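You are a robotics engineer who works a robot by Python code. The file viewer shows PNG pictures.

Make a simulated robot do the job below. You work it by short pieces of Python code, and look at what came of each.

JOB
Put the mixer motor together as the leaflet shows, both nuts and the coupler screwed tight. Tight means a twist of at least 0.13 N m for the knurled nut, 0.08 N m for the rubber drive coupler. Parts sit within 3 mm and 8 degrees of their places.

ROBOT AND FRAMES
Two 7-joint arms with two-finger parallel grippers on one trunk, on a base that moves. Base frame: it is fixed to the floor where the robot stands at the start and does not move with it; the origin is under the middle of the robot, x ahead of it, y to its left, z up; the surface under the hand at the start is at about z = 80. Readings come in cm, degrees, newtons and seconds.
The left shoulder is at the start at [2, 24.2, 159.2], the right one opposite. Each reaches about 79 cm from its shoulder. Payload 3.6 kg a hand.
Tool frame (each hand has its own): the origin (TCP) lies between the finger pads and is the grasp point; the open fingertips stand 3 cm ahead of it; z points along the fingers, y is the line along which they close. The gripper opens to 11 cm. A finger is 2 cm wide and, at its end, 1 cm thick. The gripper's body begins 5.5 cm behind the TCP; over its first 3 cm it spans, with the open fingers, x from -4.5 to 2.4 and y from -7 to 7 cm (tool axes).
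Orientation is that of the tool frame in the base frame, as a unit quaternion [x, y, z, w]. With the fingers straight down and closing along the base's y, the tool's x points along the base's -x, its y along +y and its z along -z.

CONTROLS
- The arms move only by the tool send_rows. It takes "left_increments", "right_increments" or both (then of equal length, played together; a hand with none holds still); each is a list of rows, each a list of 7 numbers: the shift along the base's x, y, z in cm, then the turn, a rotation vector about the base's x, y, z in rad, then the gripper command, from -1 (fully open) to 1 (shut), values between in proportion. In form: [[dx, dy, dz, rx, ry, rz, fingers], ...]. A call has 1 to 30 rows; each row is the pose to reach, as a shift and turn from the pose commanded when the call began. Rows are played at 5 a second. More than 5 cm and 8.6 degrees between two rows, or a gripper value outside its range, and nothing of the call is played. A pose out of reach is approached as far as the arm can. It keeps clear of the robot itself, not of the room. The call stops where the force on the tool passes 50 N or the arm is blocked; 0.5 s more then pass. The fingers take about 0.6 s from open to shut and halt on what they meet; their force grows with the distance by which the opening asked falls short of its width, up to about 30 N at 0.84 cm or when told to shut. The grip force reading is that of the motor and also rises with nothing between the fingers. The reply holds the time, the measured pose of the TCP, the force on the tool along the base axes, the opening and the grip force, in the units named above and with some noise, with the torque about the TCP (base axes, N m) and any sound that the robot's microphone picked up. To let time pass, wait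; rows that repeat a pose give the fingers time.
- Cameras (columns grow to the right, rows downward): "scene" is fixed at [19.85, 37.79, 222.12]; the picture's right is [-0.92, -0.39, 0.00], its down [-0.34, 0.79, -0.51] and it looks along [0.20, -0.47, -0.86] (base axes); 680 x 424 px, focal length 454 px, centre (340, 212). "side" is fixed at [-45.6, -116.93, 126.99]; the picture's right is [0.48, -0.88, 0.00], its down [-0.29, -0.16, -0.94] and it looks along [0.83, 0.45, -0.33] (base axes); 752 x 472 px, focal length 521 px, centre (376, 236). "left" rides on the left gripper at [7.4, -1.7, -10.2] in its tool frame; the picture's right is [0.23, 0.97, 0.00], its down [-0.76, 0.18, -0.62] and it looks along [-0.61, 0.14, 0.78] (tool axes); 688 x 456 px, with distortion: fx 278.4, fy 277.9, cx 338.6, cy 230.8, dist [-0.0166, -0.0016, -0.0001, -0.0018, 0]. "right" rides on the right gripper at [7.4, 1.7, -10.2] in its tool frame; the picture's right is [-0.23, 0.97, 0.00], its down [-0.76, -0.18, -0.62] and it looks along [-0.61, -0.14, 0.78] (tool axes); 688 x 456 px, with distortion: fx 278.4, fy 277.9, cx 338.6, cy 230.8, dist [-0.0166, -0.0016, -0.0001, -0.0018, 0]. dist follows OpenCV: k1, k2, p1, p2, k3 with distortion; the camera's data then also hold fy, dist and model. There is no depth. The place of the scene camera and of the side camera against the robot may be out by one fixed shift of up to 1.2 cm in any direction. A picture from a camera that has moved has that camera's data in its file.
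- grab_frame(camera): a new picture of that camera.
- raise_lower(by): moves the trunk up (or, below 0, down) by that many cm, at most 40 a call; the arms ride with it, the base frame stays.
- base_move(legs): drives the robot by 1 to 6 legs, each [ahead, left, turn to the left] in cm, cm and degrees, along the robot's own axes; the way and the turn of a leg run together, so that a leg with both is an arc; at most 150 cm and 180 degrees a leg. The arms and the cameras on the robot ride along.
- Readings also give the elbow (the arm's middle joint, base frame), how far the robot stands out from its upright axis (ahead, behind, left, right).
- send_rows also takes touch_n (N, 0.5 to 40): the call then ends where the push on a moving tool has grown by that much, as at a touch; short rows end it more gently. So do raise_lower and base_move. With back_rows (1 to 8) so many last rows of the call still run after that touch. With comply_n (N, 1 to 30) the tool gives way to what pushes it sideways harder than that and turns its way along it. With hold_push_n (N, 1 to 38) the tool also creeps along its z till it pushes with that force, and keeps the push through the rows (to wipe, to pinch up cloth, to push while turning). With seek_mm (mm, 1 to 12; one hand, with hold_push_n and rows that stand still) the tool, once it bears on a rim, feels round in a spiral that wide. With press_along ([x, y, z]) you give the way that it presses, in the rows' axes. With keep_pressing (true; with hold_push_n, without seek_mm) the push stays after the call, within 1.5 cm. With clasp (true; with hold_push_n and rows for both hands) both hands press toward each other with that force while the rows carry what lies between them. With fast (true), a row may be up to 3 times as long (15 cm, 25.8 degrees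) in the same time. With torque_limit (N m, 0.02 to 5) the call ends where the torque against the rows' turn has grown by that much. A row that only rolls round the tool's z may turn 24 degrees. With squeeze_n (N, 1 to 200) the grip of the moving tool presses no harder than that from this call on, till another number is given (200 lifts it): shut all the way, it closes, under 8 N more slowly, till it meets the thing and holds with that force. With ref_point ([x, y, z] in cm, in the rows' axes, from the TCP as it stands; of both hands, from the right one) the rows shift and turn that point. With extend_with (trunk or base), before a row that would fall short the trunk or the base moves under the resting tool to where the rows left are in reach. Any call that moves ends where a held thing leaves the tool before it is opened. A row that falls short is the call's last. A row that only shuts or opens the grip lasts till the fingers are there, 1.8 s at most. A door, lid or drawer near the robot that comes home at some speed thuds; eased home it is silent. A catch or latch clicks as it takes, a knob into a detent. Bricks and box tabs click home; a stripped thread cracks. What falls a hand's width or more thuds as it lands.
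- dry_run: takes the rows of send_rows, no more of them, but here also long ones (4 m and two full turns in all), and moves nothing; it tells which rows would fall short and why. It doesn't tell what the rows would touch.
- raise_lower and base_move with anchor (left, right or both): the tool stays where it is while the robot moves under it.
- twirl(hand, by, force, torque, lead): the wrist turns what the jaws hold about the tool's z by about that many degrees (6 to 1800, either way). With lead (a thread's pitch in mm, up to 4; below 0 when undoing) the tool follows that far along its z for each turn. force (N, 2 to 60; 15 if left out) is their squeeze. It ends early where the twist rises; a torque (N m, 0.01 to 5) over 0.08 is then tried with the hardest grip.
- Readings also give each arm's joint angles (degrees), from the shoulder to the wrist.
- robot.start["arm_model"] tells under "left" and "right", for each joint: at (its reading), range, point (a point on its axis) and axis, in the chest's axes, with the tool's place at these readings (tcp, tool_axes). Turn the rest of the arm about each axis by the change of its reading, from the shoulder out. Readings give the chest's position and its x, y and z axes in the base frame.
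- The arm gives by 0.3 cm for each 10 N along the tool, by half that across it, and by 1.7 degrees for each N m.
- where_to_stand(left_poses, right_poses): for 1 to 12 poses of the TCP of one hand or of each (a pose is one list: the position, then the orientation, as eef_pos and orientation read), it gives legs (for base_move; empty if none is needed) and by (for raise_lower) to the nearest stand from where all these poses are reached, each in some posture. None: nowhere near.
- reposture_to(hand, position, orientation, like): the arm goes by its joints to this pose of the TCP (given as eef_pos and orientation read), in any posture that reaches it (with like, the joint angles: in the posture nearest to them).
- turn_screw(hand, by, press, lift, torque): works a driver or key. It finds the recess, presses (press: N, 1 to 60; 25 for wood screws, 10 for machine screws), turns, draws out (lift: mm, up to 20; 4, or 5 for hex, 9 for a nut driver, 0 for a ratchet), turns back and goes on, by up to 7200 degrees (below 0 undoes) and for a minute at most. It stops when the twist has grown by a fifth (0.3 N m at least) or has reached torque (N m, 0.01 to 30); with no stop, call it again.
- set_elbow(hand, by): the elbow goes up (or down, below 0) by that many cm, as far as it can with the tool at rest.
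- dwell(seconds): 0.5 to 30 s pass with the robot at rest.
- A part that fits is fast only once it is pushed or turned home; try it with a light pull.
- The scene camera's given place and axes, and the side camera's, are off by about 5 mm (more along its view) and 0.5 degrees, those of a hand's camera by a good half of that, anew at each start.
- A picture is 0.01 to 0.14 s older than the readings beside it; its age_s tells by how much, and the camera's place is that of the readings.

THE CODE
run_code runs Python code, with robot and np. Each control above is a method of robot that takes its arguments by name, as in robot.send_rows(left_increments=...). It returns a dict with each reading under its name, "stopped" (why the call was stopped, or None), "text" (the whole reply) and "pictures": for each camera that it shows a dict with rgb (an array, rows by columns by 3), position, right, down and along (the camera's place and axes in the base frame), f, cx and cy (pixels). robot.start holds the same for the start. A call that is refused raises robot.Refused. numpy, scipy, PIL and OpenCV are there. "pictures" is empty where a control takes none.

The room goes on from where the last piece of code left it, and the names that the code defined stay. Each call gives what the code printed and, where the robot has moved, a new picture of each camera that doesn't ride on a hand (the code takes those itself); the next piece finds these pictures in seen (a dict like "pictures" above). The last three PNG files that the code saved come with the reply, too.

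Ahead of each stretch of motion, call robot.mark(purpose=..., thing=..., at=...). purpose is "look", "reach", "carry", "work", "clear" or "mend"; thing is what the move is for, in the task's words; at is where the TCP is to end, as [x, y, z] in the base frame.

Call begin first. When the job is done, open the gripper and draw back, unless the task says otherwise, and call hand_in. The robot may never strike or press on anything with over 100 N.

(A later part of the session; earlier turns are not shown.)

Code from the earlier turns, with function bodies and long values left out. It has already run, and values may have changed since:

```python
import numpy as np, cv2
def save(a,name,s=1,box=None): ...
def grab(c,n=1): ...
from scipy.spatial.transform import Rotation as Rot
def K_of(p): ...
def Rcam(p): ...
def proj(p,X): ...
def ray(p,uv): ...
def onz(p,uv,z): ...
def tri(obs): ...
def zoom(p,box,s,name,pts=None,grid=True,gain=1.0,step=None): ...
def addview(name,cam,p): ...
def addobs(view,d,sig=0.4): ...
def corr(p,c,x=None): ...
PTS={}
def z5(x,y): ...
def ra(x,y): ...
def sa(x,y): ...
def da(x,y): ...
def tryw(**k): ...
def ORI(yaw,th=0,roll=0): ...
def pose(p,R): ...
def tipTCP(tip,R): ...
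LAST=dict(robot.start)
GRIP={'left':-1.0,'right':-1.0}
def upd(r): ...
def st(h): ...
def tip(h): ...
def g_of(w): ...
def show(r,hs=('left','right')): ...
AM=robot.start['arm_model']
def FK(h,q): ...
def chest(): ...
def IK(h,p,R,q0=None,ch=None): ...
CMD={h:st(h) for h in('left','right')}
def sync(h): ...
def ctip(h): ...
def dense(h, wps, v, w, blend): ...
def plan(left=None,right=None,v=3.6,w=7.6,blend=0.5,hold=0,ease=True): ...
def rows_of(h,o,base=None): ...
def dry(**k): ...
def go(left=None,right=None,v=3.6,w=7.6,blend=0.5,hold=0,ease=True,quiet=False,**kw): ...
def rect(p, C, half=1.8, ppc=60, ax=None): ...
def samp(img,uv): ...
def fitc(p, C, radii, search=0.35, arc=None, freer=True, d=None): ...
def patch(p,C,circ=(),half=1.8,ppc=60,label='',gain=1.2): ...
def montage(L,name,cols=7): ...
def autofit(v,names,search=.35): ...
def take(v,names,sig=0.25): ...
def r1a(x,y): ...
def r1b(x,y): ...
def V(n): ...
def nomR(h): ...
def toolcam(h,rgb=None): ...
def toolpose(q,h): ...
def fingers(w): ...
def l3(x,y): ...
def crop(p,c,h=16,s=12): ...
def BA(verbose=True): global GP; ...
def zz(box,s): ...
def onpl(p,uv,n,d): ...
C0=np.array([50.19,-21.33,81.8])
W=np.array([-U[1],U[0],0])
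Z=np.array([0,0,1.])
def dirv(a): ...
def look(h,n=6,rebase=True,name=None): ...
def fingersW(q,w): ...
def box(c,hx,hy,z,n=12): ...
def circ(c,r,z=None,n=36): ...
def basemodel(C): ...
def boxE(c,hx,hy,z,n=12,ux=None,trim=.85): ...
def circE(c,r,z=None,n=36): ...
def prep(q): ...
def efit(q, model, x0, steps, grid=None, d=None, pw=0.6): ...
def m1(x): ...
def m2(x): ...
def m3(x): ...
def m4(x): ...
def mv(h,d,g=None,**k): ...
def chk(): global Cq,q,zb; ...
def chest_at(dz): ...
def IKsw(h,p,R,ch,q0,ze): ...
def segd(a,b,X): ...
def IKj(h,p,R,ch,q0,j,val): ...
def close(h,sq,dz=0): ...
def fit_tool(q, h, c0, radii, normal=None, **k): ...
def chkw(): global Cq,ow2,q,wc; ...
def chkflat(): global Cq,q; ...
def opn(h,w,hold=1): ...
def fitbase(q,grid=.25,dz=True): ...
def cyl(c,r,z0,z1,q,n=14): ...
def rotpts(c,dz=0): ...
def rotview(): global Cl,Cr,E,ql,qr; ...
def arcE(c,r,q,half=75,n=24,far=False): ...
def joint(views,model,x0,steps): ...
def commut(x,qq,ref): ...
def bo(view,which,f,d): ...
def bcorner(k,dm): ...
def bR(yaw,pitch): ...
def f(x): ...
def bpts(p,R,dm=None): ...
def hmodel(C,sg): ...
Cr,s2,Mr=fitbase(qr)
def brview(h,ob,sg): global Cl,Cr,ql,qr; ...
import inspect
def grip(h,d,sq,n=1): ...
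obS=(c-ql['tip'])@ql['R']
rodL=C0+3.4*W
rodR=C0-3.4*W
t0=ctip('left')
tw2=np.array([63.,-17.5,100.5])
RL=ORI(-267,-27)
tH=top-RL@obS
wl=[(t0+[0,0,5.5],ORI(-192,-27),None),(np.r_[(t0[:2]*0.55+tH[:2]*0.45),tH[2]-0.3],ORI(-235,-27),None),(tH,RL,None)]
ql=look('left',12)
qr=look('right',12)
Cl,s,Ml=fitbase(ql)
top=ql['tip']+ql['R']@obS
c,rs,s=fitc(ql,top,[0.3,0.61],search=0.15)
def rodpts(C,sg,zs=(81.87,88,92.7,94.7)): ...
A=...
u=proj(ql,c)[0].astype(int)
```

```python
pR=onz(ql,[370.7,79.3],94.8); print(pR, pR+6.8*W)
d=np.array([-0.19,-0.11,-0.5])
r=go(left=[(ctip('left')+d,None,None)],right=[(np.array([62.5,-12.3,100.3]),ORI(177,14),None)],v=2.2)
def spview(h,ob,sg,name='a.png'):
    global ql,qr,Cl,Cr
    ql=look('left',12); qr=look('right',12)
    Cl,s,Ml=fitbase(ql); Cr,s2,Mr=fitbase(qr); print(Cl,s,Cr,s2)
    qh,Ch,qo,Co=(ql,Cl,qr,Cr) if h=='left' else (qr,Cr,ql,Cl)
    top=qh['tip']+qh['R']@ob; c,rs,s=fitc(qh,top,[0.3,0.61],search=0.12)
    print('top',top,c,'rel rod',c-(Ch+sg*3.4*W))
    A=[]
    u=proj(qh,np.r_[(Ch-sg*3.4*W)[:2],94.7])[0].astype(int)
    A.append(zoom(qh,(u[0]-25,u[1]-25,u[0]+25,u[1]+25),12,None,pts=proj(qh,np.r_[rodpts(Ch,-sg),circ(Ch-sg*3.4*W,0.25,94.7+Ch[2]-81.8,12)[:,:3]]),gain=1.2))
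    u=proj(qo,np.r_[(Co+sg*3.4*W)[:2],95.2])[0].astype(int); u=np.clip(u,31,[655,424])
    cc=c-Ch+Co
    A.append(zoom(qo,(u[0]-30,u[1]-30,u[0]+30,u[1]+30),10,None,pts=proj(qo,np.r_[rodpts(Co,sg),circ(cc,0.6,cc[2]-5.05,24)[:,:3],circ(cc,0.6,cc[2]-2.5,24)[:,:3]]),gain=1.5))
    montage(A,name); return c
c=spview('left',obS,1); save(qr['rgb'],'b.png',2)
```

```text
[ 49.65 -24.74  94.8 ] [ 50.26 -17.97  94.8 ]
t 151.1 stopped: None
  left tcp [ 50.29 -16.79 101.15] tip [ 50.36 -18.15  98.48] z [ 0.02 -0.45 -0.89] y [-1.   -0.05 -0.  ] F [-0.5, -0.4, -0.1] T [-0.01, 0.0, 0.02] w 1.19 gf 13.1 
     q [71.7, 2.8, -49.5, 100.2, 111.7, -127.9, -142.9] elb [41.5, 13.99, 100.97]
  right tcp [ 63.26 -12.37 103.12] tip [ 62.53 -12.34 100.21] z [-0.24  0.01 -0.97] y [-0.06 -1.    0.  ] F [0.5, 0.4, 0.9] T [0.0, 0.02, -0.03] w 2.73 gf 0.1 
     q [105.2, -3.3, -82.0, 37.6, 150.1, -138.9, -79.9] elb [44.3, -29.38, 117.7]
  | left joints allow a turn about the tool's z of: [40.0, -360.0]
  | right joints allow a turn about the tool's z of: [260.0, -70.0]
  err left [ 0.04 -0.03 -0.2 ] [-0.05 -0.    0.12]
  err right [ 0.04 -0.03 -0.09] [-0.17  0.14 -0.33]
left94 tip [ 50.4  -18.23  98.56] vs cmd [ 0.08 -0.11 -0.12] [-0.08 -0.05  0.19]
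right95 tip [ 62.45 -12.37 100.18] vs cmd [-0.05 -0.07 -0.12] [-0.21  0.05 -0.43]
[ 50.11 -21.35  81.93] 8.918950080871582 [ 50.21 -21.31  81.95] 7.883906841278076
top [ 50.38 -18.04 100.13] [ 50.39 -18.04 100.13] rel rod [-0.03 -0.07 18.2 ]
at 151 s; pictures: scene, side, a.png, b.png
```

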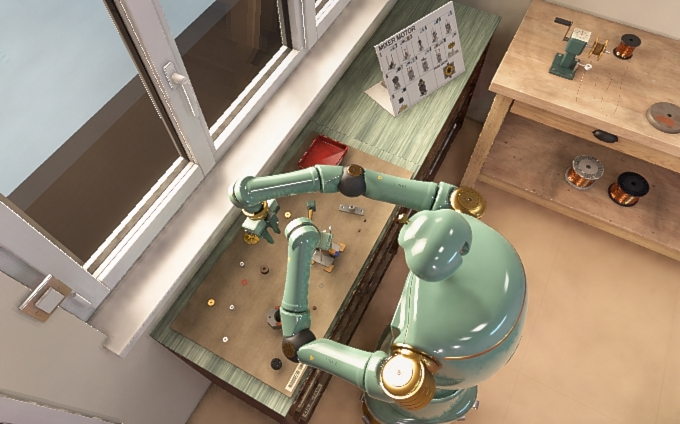

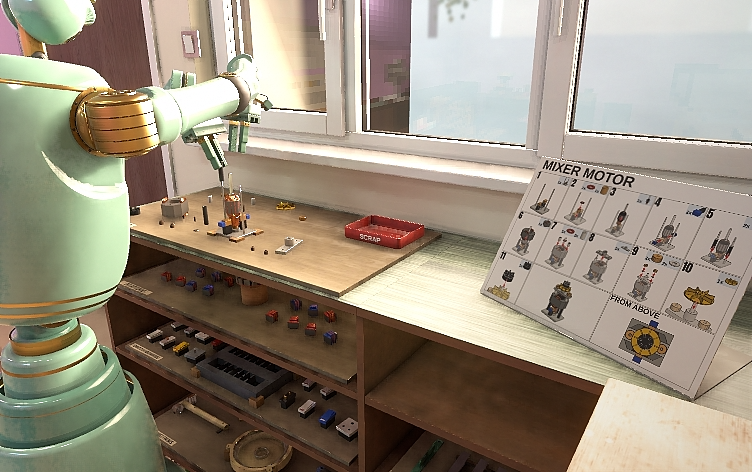

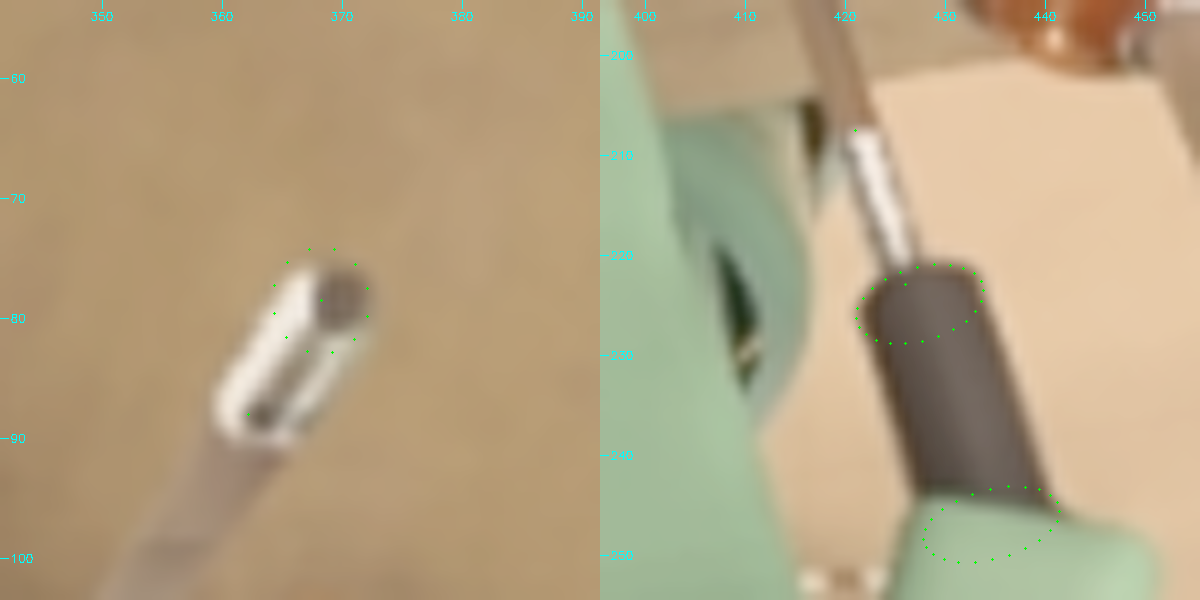

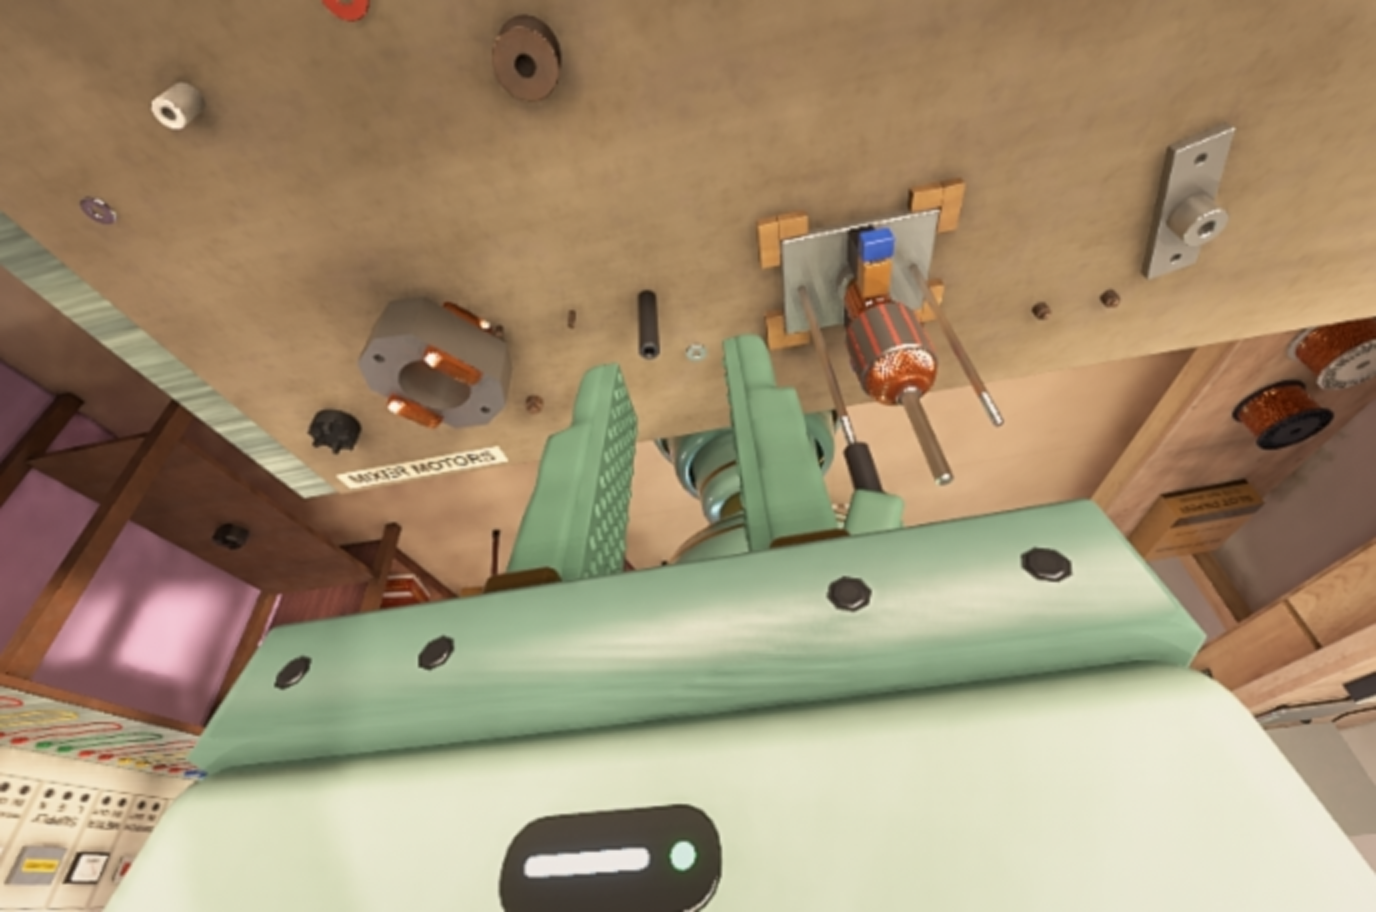

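```python
t0=ctip('left')
r=go(left=[(t0+[-0.04,0.05,-0.25],None,None),(t0+[-0.05,0.06,-1.8],None,None)],v=0.25,touch_n=3)
```

```text
t 153.7 stopped: None
  left tcp [ 50.32 -16.8   99.49] tip [ 50.4  -18.16  96.82] z [ 0.03 -0.45 -0.89] y [-1.   -0.05 -0.  ] F [0.2, 0.6, 0.5] T [0.04, -0.07, 0.01] w 1.18 gf 12.8 
     q [68.8, 3.0, -49.8, 100.9, 108.6, -127.0, -144.8] elb [41.27, 13.75, 99.63]
  | left joints allow a turn about the tool's z of: [30.0, -360.0]
  err left [0.05 0.01 0.06] [ 0.06 -0.07  0.08]
at 154 s; pictures: scene, side
```

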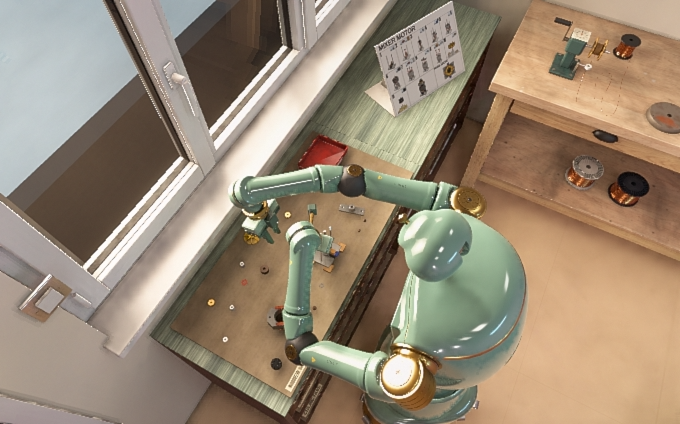

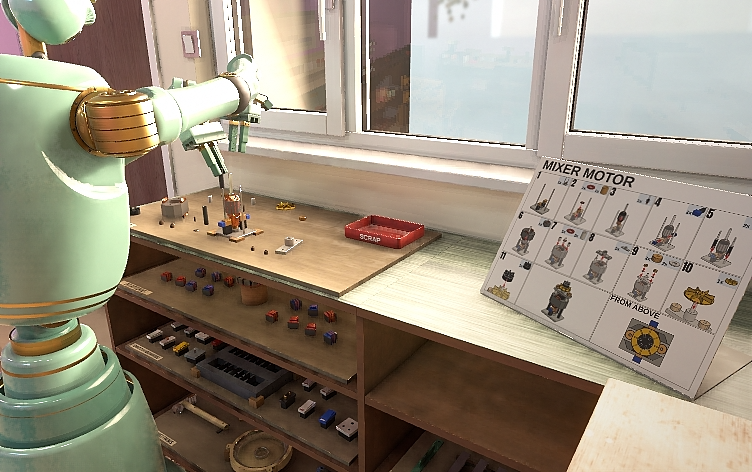

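```python
c=spview('left',obS,1)
```

```text
left96 tip [ 50.37 -18.2   96.72] vs cmd [ 0.03 -0.04 -0.04] [-0.03 -0.18  0.22]
right97 tip [ 62.46 -12.36 100.19] vs cmd [0.02 0.02 0.01] [-0.13  0.01 -0.31]
[ 50.21 -21.44  81.92] 8.735628128051758 [ 50.12 -21.34  81.83] 7.79650354385376
top [ 50.35 -18.02  98.28] [ 50.37 -18.02  98.28] rel rod [-0.14  0.04 16.36]
at 154 s; pictures: a.png
```

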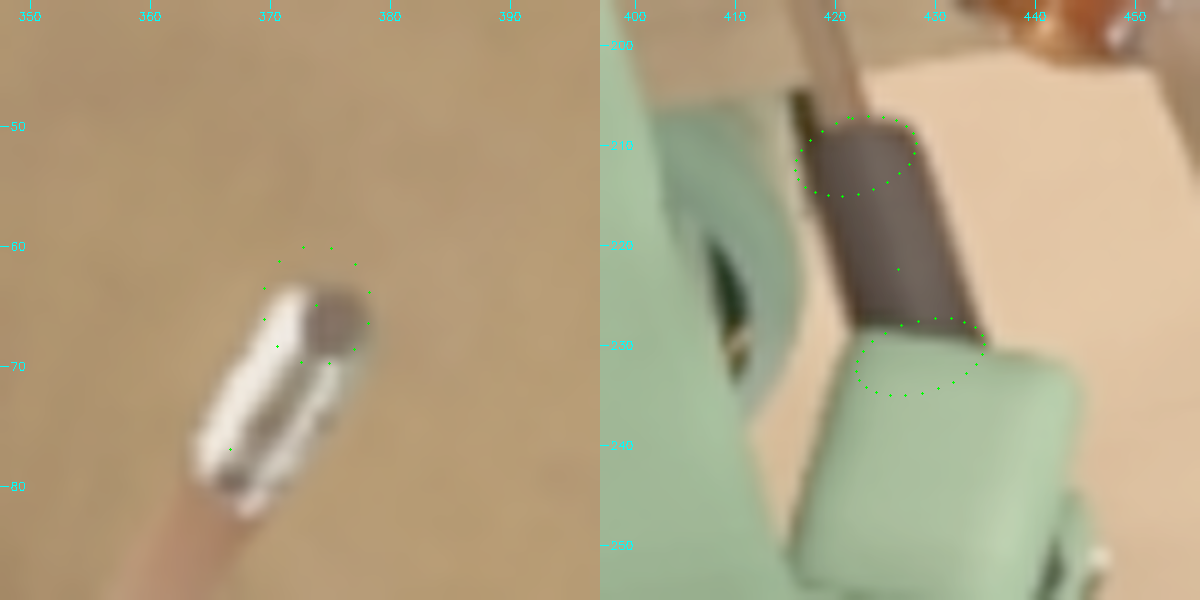

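```python
t0=ctip('left')
r=go(left=[(np.r_[t0[:2]+[0.03,0],85.1],None,None)],v=0.5,touch_n=4)
ql=look('left',8); qr=look('right',8); save(ql['rgb'],'a.png',2)
```

```text
t 154.9 stopped: stopped in row 3 (left hand): the force on the tool changed by as much as was asked; the commanded pose now lies on the row's line, as far along as the tool got
  left tcp [ 50.2  -16.87  99.12] tip [ 50.28 -18.23  96.45] z [ 0.03 -0.45 -0.89] y [-1.   -0.05 -0.  ] F [1.2, 1.2, 0.5] T [-0.01, -0.08, 0.01] w 1.19 gf 12.9 
     q [68.5, 3.0, -49.9, 101.0, 108.2, -126.7, -145.1] elb [41.08, 14.24, 99.88]
  | left joints allow a turn about the tool's z of: [30.0, -360.0]
  | stopped in row 3 (left hand): the force on the tool changed by as much as was asked; the commanded pose now lies on the row's line, as far along as the tool got
  err left [0. 0. 0.] [0. 0. 0.]
left98 tip [ 50.29 -18.16  96.6 ] vs cmd [0.01 0.07 0.15] [-0.07 -0.03  0.1 ]
right99 tip [ 62.46 -12.36 100.18] vs cmd [-0.   -0.   -0.01] [-0.09  0.01 -0.22]
at 155 s; pictures: scene, side, a.png
```

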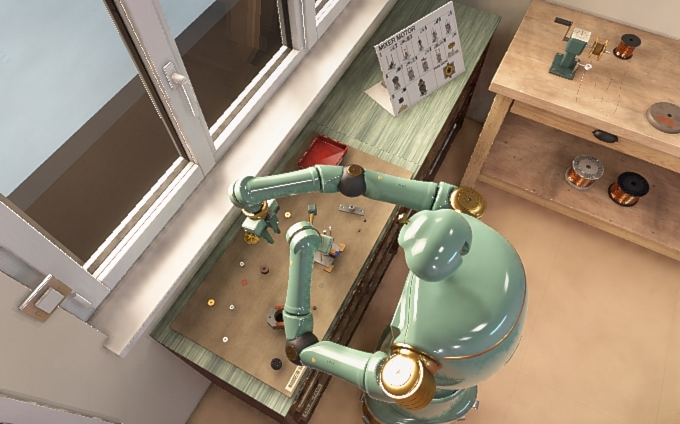

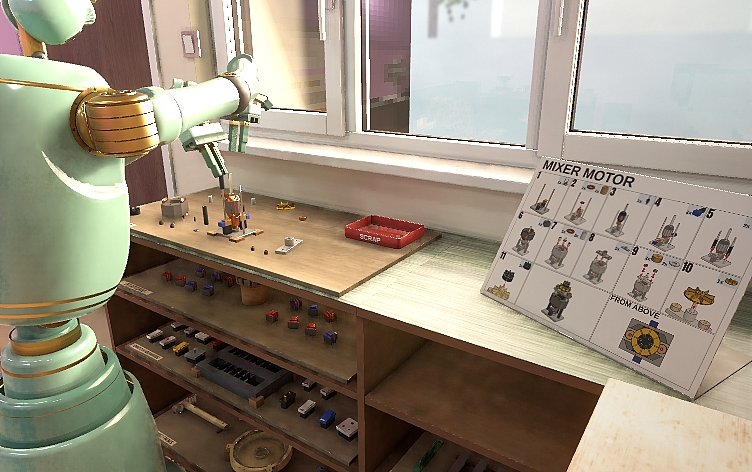

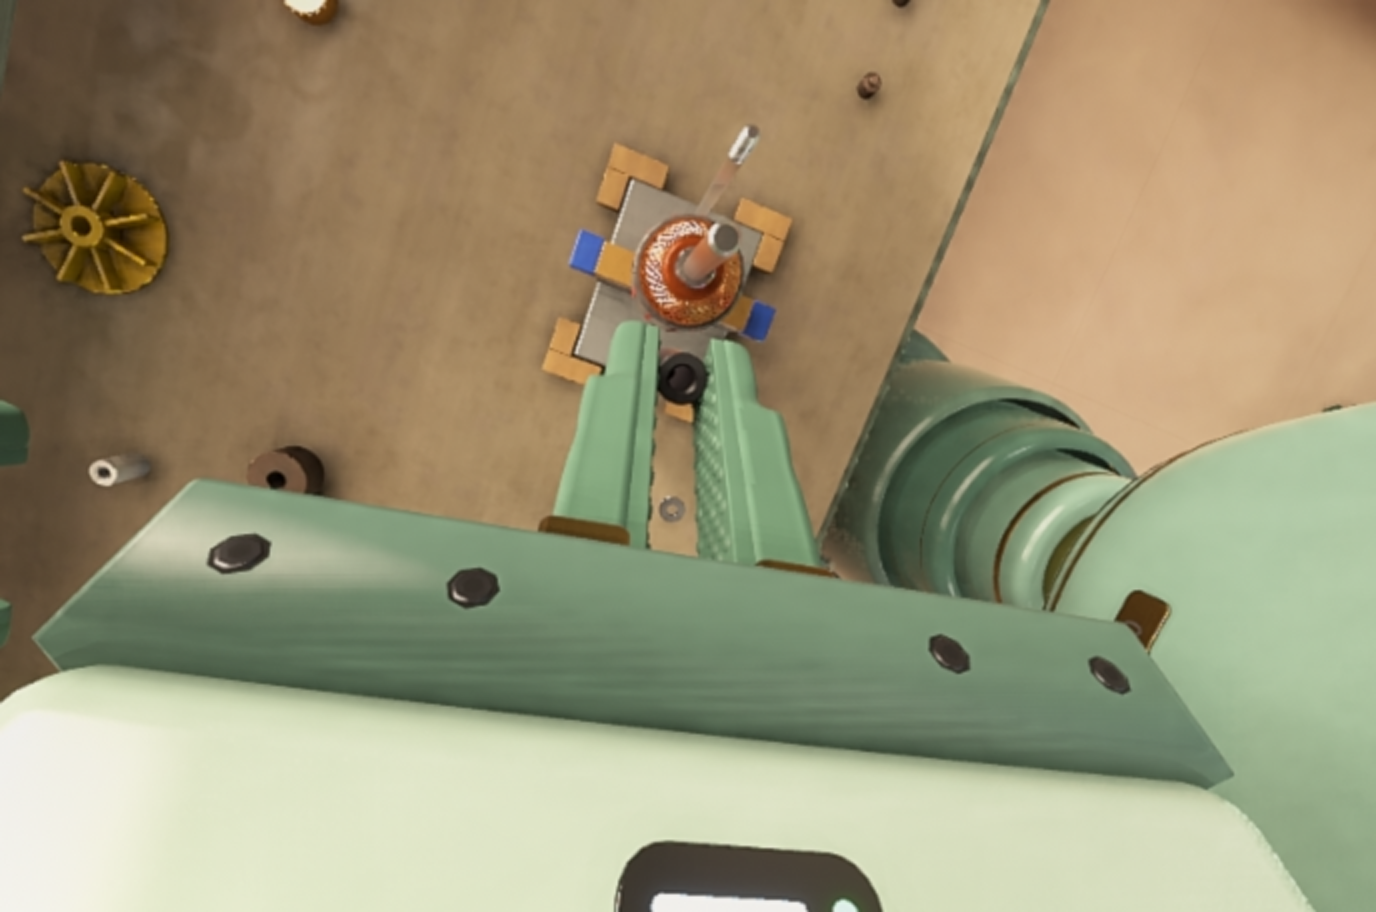

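```python
t0=ctip('left')
r=go(left=[(t0+[0.06,0.04,-0.4],None,None),(np.r_[t0[:2]+[0.1,0.05],85.1],None,None)],v=0.45,touch_n=8,comply_n=2)
ql=look('left',8); qr=look('right',8); save(ql['rgb'],'a.png',2)
```

```text
t 161.0 stopped: stopped in row 28 (left hand): the force on the tool changed by as much as was asked; the commanded pose now lies on the row's line, as far along as the tool got
  left tcp [ 50.35 -16.83  88.14] tip [ 50.43 -18.2   85.47] z [ 0.03 -0.46 -0.89] y [-1.   -0.05 -0.  ] F [0.8, -0.2, 2.1] T [-0.05, -0.02, 0.01] w 1.18 gf 12.8 
     q [53.1, 3.4, -50.4, 97.9, 88.9, -116.1, -162.6] elb [36.1, 14.14, 92.74]
  | left joints allow a turn about the tool's z of: [10.0, -330.0]
  | stopped in row 28 (left hand): the force on the tool changed by as much as was asked; the commanded pose now lies on the row's line, as far along as the tool got
  err left [0. 0. 0.] [0. 0. 0.]
left100 tip [ 50.3  -18.21  85.47] vs cmd [-0.12 -0.02 -0.  ] [ 0.03 -0.01  0.08]
right101 tip [ 62.42 -12.36 100.19] vs cmd [-0.04  0.    0.01] [-0.06  0.   -0.15]
at 161 s; pictures: scene, side, a.png
```

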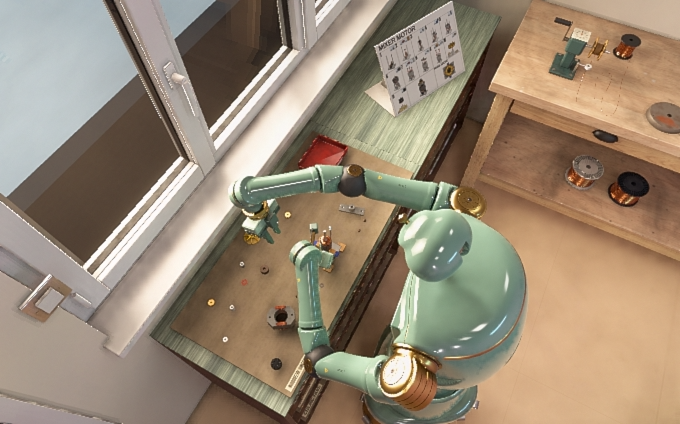

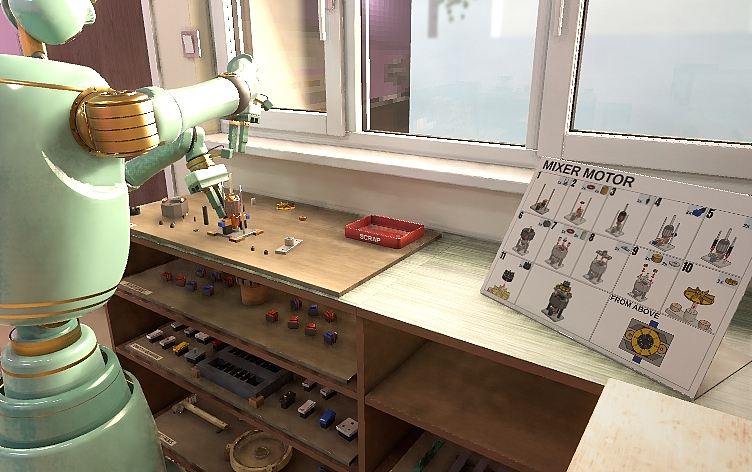

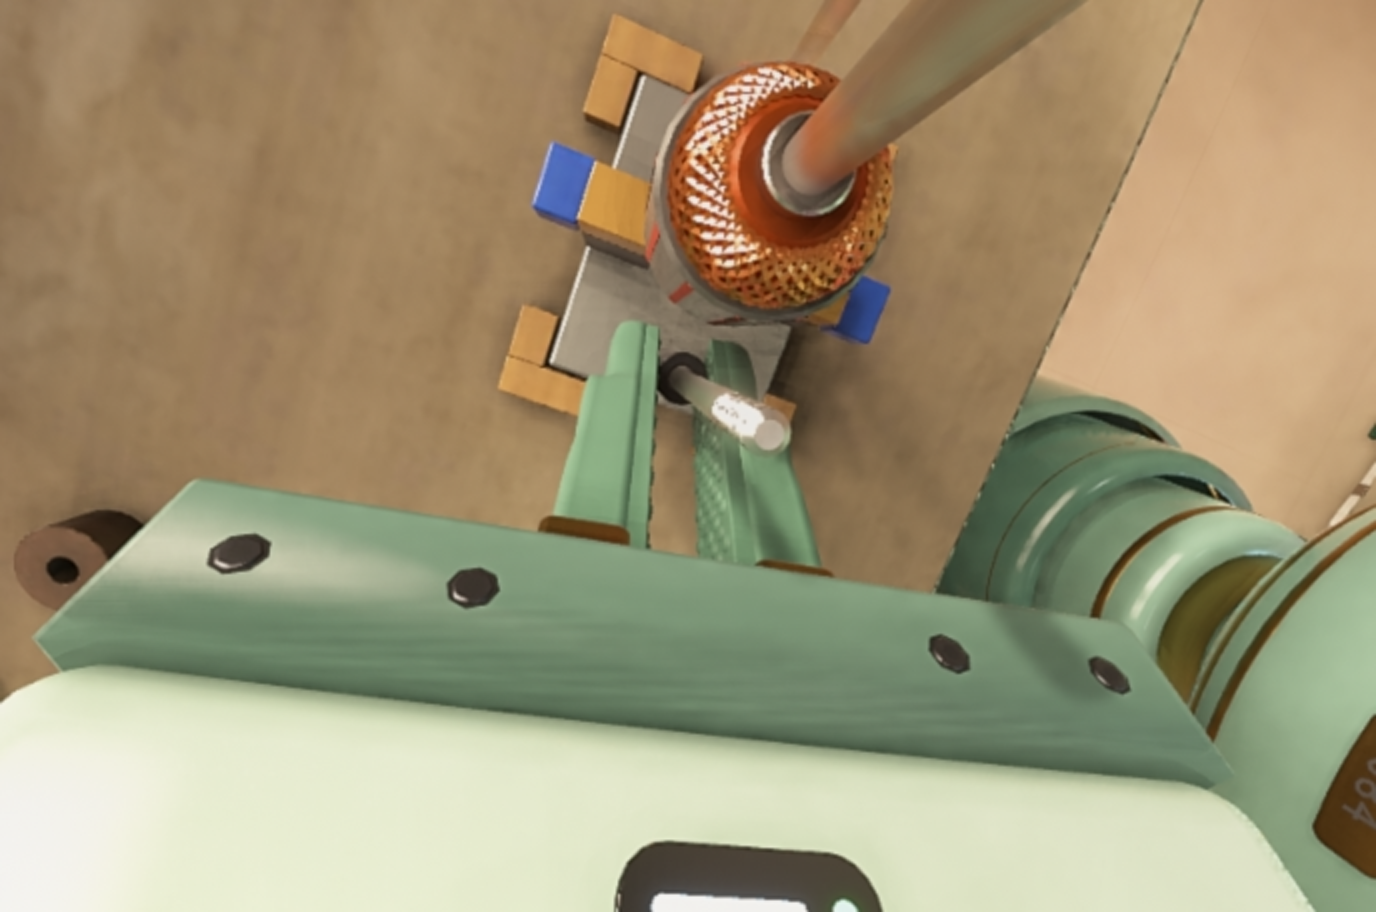

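```python
print(chest(), LAST['left_joint angles'], LAST['right_joint angles'], AM['right']['range'])
for yaw in(-275.17,-95.17):
  for th in(-27,-22):
    for z in(102,88.5):
        R=ORI(yaw,th); tip=np.r_[C0[:2],z]+0.45*R[:,2]*[1,1,0]/np.linalg.norm(R[:2,2])
        q0=np.array(LAST['left_joint angles']); 
        if yaw>-100: q0=np.array([80,0,-60,60,140,-140,20.])
        print(yaw,th,z,*IK('left',tipTCP(tip,R),R,q0))
R=ORI(-275.17,-27); tip=np.r_[C0[:2],88.5]-0.45*W
for val in(-40,-50,-60,-70,-80): print(val,*IKj('left',tipTCP(tip,R),R,chest(),LAST['left_joint angles'],2,val))
print('right')
for yaw,tip in((185,np.array([52.5,-8.3,84.7])),(230,np.array([52.5,-8.3,84.7])),(264,np.r_[rodR[:2],99]),(264,np.r_[rodR[:2],85.5])):
    R=ORI(yaw,-27); print(yaw,*IK('right',tipTCP(tip,R),R))
```

```text
(array([ 11.68,  -9.85, 114.96]), array([[ 0.98, -0.  ,  0.18],
       [ 0.  ,  1.  ,  0.  ],
       [-0.18, -0.  ,  0.98]])) [53.1, 3.4, -50.4, 97.9, 88.9, -116.1, -162.6] [105.2, -3.2, -82.0, 37.7, 150.0, -138.8, -79.9] [[-66.0, 170.0], [-23.0, 147.0], [-147.0, 147.0], [2.0, 144.0], [-164.0, 164.0], [-164.0, 164.0], [-172.0, 172.0]]
-275.17 -27 102 [  80.52   -1.88  -52.4    90.96  117.12 -124.39 -150.69] 0.0006589652691327753 [ 43.39  11.07 105.64]
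-275.17 -27 88.5 [  59.1    -2.58  -51.23   91.17   94.99 -119.14 -166.08] 0.00020437548971531582 [38.05 10.71 95.43]
-275.17 -22 102 [  84.57   -3.08  -55.85   87.92  120.23 -126.77 -148.16] 0.0007744780914751537 [ 43.83  10.32 107.65]
-275.17 -22 88.5 [  62.34   -3.99  -54.11   88.83   97.06 -122.93 -161.76] 0.0002975487260815337 [38.95  9.86 96.82]
-95.17 -27 102 [ 112.22  -22.    -90.02   58.33  159.84 -155.07   49.24] 2.667577040820901 [ 40.84   0.01 120.25]
-95.17 -27 88.5 [  90.64  -22.    -90.     58.67  131.61 -146.34   42.76] 2.6172930445864178 [ 41.     0.01 109.83]
-95.17 -22 102 [ 113.03  -22.    -90.     56.87  154.95 -147.     41.64] 1.2810076269256563 [ 40.76   0.01 120.63]
-95.17 -22 88.5 [  91.63  -22.    -89.98   57.64  128.25 -139.06   36.71] 1.1738233529632087 [ 41.08   0.01 110.31]
-40 [  50.85  -10.61  -40.02   91.17   91.45 -134.17 -165.08] 8.373006282956107e-05 [34.88  6.79 92.95]
-50 [  58.16   -3.35  -50.     91.17   94.63 -120.75 -165.93] 5.064276026537233e-05 [37.73 10.33 95.1 ]
-60 [  65.95    2.12  -59.99   91.17   97.51 -108.04 -167.3 ] 6.969694811478624e-05 [40.12 13.02 98.06]
-70 [  74.03    5.89  -69.97   91.17  100.4   -96.05 -169.05] 9.891447108133798e-05 [ 42.02  14.87 101.53]
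-80 [  81.78    8.    -79.35   91.21  103.31  -85.35 -171.  ] 0.02383458474938055 [ 43.35  15.9  105.06]
right
185 [  79.17   12.99  -88.29  109.45   80.27 -114.8   -53.21] 0.0016316767606796877 [ 42.63 -38.12 103.4 ]
230 [  71.07   23.9   -76.9   111.82   77.78  -91.95 -119.47] 0.0020538504686701763 [ 39.86 -44.   100.62]
264 [  55.15   28.14  -19.18  119.32  152.33 -163.   -128.13] 0.0018571682229534888 [ 35.3  -47.84  96.66]
264 [  31.14   14.55   -8.93  116.84  124.1  -163.   -154.26] 0.0027117904447589423 [ 27.05 -41.39  87.27]
at 161 s; pictures: none, as the robot has not moved
```

```python
for yaw,th in((264,-27),(258,-25),(250,-25)):
  for z in(99,85.5):
    R=ORI(yaw,th); tip=np.r_[rodR[:2],z]
    for val in(-30,-50,-70): 
        q,e,el=IKj('right',tipTCP(tip,R),R,chest(),[70,24,-70,112,80,-100,-130],2,val); print(yaw,th,z,val,q.round(0),round(e,2),el.round(0))
```

```text
264 -27 99 -30 [  61.   39.  -30.  119.  135. -134. -150.] 0.0 [ 35. -52. 100.]
264 -27 99 -50 [  75.   50.  -50.  119.  129. -108. -165.] 0.0 [ 34. -57. 107.]
264 -27 99 -70 [  86.   55.  -64.  119.  128.  -97. -171.] 0.13 [ 34. -58. 111.]
264 -27 85.5 -30 [  37.   31.  -23.  117.  110. -128. -171.] 0.14 [ 28. -49.  91.]
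264 -27 85.5 -50 [  39.   34.  -27.  117.  110. -124. -171.] 0.52 [ 29. -50.  92.]
264 -27 85.5 -70 [  41.   37.  -31.  118.  109. -119. -171.] 0.99 [ 29. -52.  94.]
258 -25 99 -30 [  61.   38.  -30.  121.  135. -137. -141.] 0.0 [ 35. -52. 100.]
258 -25 99 -50 [  75.   50.  -50.  121.  127. -110. -156.] 0.0 [ 34. -56. 107.]
258 -25 99 -70 [  91.   55.  -70.  121.  125.  -94. -164.] 0.0 [ 34. -58. 112.]
258 -25 85.5 -30 [  39.   37.  -30.  119.  105. -119. -166.] 0.0 [ 28. -51.  93.]
258 -25 85.5 -50 [  52.   48.  -49.  119.  103.  -98. -171.] 0.06 [ 30. -56.  99.]
258 -25 85.5 -70 [  62.   52.  -61.  120.  102.  -89. -171.] 0.59 [ 31. -57. 103.]
250 -25 99 -30 [  60.   38.  -30.  124.  131. -136. -133.] 0.0 [ 35. -52. 100.]
250 -25 99 -50 [  75.   50.  -50.  124.  123. -110. -147.] 0.0 [ 34. -57. 107.]
250 -25 99 -70 [  91.   56.  -70.  124.  121.  -93. -154.] 0.0 [ 33. -58. 112.]
250 -25 85.5 -30 [  38.   37.  -30.  122.  101. -118. -159.] 0.0 [ 28. -52.  93.]
250 -25 85.5 -50 [  52.   49.  -50.  122.   98.  -96. -162.] 0.0 [ 30. -56.  99.]
250 -25 85.5 -70 [  68.   55.  -70.  122.   97.  -81. -164.] 0.0 [ 31. -58. 105.]
at 161 s; pictures: none, as the robot has not moved
```

```python
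def boxpts(lo,hi,s=0.5):
    ax=[np.linspace(a,b,max(2,int(np.ceil((b-a)/s))+1)) for a,b in zip(lo,hi)]
    G=np.stack(np.meshgrid(*ax,indexing='ij'),-1).reshape(-1,3)
    m=np.any(np.isclose(G,lo)|np.isclose(G,hi),axis=1); return G[m]
def handpts(h,w):
    sy=-1 if h=='left' else 1; L={}
    L['finger']=np.concatenate([boxpts([-1,w/2,-2.5],[1,w/2+1,0],.25)*[1,s,1] for s in(1,-1)]+[boxpts([-1.1,w/2,-8.6],[1.1,w/2+1.7,-2.5])*[1,s,1] for s in(1,-1)])
    yy=max(5.4,w/2+1.7)
    L['body']=boxpts([-4.5,-yy,-11.7],[2.4,yy,-8.55])
    L['upper']=boxpts([-4.5,-4.5,-24],[4.0,4.5,-11.7],1.0)
    L['cam']=boxpts([4,sy*1.7-2.3,-17],[9.6,sy*1.7+2.3,-12.2],.7)
    return L
OB={'shaft':(C0[:2],.4,97.6),'rodL':(rodL[:2],.25,94.85),'rodR':(rodR[:2],.25,94.85),'core':(C0[:2],2.05,92),
    'bspA':(PTS['bspA'][:2],.6,86.3),'stator':(np.array([53.6,5.1]),4.5,86.6),'coupler':(np.array([48.9,17.8]),1.7,83.3),'cup':(np.array([66.5,-7.8]),1.6,84),'bracket':(np.array([48.5,-40.6]),4.5,83.8)}
def cyld(P,o):
    dr=np.linalg.norm(P[:,:2]-o[0],axis=1)-o[1]; dz=P[:,2]-o[2]
    return np.where((dr<0)&(dz<0),np.maximum(dr,dz),np.hypot(np.maximum(dr,0),np.maximum(dz,0))).min()
def silld(P):
    dx=(85.4-0.087*(34.7-P[:,1]))-P[:,0]; dz=np.maximum(92-P[:,2],P[:,2]-95.4)
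    return np.where((dx<0)&(dz<0),np.maximum(dx,dz),np.hypot(np.maximum(dx,0),np.maximum(dz,0))).min()
def segseg(a,b,c,d): 
    t=np.linspace(0,1,15)[:,None]; return np.linalg.norm((a+t*(b-a))[:,None]-(c+t*(d-c))[None],axis=2).min()
def merged(left=None,right=None,dl=0,dr=0,vl=3.6,vr=3.6,wl=7.6,wr=7.6,hold=0):
    pl={}
    for h,wp,d,v,w in(('left',left,dl,vl,wl),('right',right,dr,vr,wr)):
        if wp: pl[h]=[(CMD[h][0],CMD[h][1],GRIP[h])]*d+plan(**{h:wp},v=v,w=w)[h]
    n=max(len(o) for o in pl.values())+hold
    return {h:o+[o[-1]]*(n-len(o)) for h,o in pl.items()}
def check(pl,skip=(),lim=3.0,wid={},ch=None):
    n=len(next(iter(pl.values()))); res={}; q={h:np.array(LAST[h+'_joint angles'],float) for h in('left','right')}; ch=ch or chest(); mm=(99,0); hh=(99,0)
    for i in range(n):
        S={};HP={}
        for h in('left','right'):
            p,R,g=pl[h][i] if h in pl else (*CMD[h],GRIP[h]); tip=p+3*R[:,2]; w=wid.get(h,max(1.2,(1-g)/2*11.2))
            q[h],e,el=IK(h,p,R,q[h],ch); pts=np.array([ch[1]@x+ch[0] for x in FK(h,q[h])[2]]); S[h]=[(pts[1],pts[3]),(pts[3],pts[5]),(pts[5],tip-9*R[:,2])]
            H={k:tip+P@R.T for k,P in handpts(h,w).items()}; HP[h]=np.concatenate([P[::7] for P in H.values()])
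            if h not in pl: continue
            if e>0.2: res[(h,'IK','')]=(-e,i)
            for k,P in H.items():
                for nm,o in list(OB.items())+[('sill',None)]:
                    if nm in skip: continue
                    d=silld(P) if o is None else cyld(P,o)
                    if d<res.get((h,k,nm),(lim,))[0]: res[(h,k,nm)]=(d,i)
            F=pts[3]+np.linspace(0,1,20)[:,None]*(pts[5]-pts[3])
            for nm,o in OB.items():
                d=cyld(F,o)-5.5
                if d<res.get((h,'forearm',nm),(lim,))[0]: res[(h,'forearm',nm)]=(d,i)
        d=min(segseg(*a,*b) for a in S['left'] for b in S['right'])
        if d<mm[0]: mm=(d,i)
        from scipy.spatial import cKDTree
        d=cKDTree(HP['left']).query(HP['right'])[0].min()
        if d<hh[0]: hh=(d,i)
    print(n,'rows; arm axes',np.round(mm,1),'hands',np.round(hh,1),{k:(round(float(v[0]),2),v[1]) for k,v in res.items()},'end q',{h:q[h].round(0) for h in pl})
def play(pl,**kw):
    n=len(next(iter(pl.values()))); nc=int(np.ceil(n/30)); m=int(np.ceil(n/nc))
    for i in range(0,n,m):
        r=upd(robot.send_rows(**{h+'_increments':rows_of(h,o[i:i+m]) for h,o in pl.items()},**kw))
        for h,o in pl.items():
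            p,R,g=o[min(i+m,n)-1]; CMD[h]=(p,R); GRIP[h]=g
            if r['stopped'] or 'hold_push_n' in kw or 'comply_n' in kw: sync(h)
        if r['stopped']: break
    show(r,tuple(pl))
    for h in pl: print('  err',h,st(h)[0]-CMD[h][0],np.degrees(Rot.from_matrix(st(h)[1]@CMD[h][1].T).as_rotvec()))
    return r
def drypl(pl):
    n=len(next(iter(pl.values()))); idx=np.unique(np.linspace(0,n-1,min(n,30)).round().astype(int))
    print(robot.dry_run(**{h+'_increments':rows_of(h,[o[i] for i in idx]) for h,o in pl.items()})['text'])
GRIP['left']=g_of(2.3)
t0=ctip('left'); RLn=CMD['left'][1]
RSt=ORI(-150.6,-25); RA=ORI(182,-27)
twl=np.array([58.,13.,95.])
wl=[(t0-6.5*RLn[:,2],None,None),(np.array([52.5,-7,95.5]),ORI(-245,-26),g_of(4)),(np.array([56,5,96.]),ORI(-190,-25),g_of(7)),(twl,RSt,g_of(8.3))]
tA=PTS['bspA']-0.2*dirv(182); tA[2]=87.6
wr=[(np.array([57,-9.0,95]),ORI(180,-8),None),(tA+[0.3,0,2],RA,None),(tA,RA,None)]
pl=merged(wl,wr,dr=12); check(pl); drypl(pl); GRIP['left']=1.0
```

```text
21 rows; arm axes [15.9  0. ] hands [3.2 6. ] {('left', 'finger', 'shaft'): (2.36, 0), ('left', 'finger', 'rodL'): (0.71, 0), ('left', 'finger', 'core'): (0.71, 0), ('left', 'body', 'rodL'): (1.67, 0), ('right', 'finger', 'bspA'): (1.3, 20)} end q {'left': array([  83.,   43.,  -68.,  116.,  108., -136.,  -37.]), 'right': array([  88.,   12.,  -92.,  110.,   88., -114.,  -47.])}
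every row is in reach
at 161 s; pictures: scene, side
```

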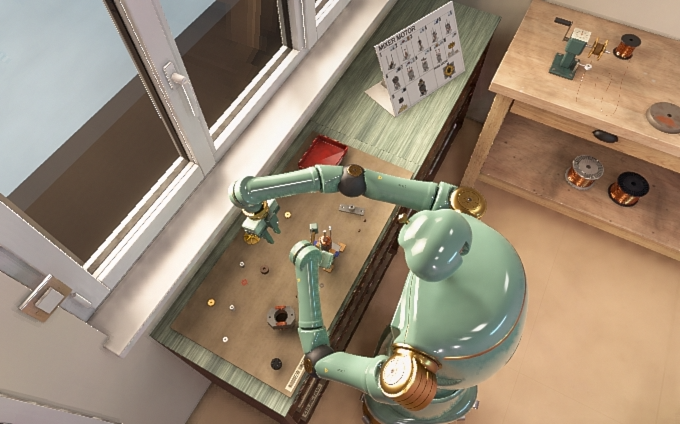

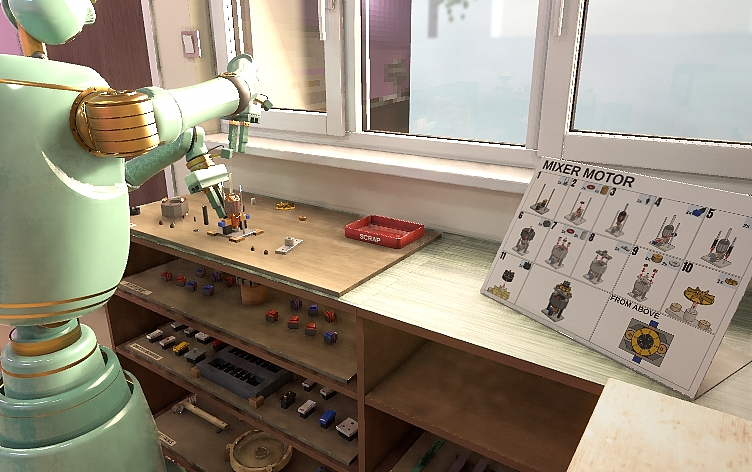

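```python
wl=[(t0-6.5*RLn[:,2],None,None),(np.array([50.8,-7,95.5]),ORI(-248,-26),g_of(3.5)),(np.array([54.5,5,96.]),ORI(-195,-25),g_of(7)),(twl,RSt,g_of(8.3))]
robot.mark(purpose='clear', thing='long black spacer', at=list(tipTCP(t0-6.5*RLn[:,2],RLn)))
opn('left',2.3)
pl=merged(wl,wr,dr=12,vl=3.2); check(pl)
robot.mark(purpose='reach', thing='long black spacer', at=list(tipTCP(tA,RA)))
r=play(pl)
qr=look('right',12); ql=look('left',10)
c,rs,s=fitc(qr,np.array(PTS['bspA']),[0.29,0.6]); print(c,rs,s,(c-qr['tip'])@qr['R'])
save(qr['rgb'],'a.png',2); save(ql['rgb'],'b.png',2)
```

```text
21 rows; arm axes [15.9  0. ] hands [4.6 6. ] {('left', 'finger', 'shaft'): (2.33, 0), ('left', 'finger', 'rodL'): (0.71, 0), ('left', 'finger', 'core'): (0.68, 0), ('left', 'body', 'rodL'): (1.64, 0), ('right', 'finger', 'bspA'): (1.3, 20)} end q {'left': array([  83.,   43.,  -68.,  116.,  108., -136.,  -37.]), 'right': array([  88.,   12.,  -92.,  110.,   88., -114.,  -46.])}
t 166.5 stopped: None
  left tcp [56.96 12.23 97.74] tip [58.06 12.85 95.02] z [ 0.37  0.21 -0.91] y [ 0.49 -0.87  0.  ] F [0.1, 0.1, 0.0] T [0.04, 0.02, 0.01] w 8.31 gf 0.1 
     q [82.8, 42.5, -67.9, 115.6, 107.2, -135.7, -37.4] elb [37.4, 33.44, 108.13]
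  right tcp [51.35 -8.35 90.43] tip [52.7  -8.3  87.75] z [ 0.45  0.02 -0.89] y [ 0.03 -1.   -0.  ] F [0.7, -0.1, 0.1] T [-0.02, -0.02, -0.01] w 2.73 gf 0.1 
     q [90.1, 12.0, -93.6, 109.8, 88.1, -111.4, -46.9] elb [43.93, -37.55, 109.0]
  | left joints allow a turn about the tool's z of: [140.0, -210.0]
  | right joints allow a turn about the tool's z of: [220.0, -120.0]
  err left [ 0.06 -0.15  0.02] [-0.11  0.    0.02]
  err right [ 0.21 -0.02  0.16] [ 0.01  0.18 -0.11]
right102 tip [52.65 -8.35 87.74] vs cmd [ 0.15 -0.07  0.14] [-0.08  0.2  -0.18]
left103 tip [58.06 12.91 95.05] vs cmd [ 0.06 -0.09  0.05] [-0.14 -0.06 -0.11]
[52.31 -8.47 86.19] [0.29 0.61] 11.71078995966157 [-1.    0.11  1.23]
at 167 s; pictures: scene, side, a.png, b.png
```

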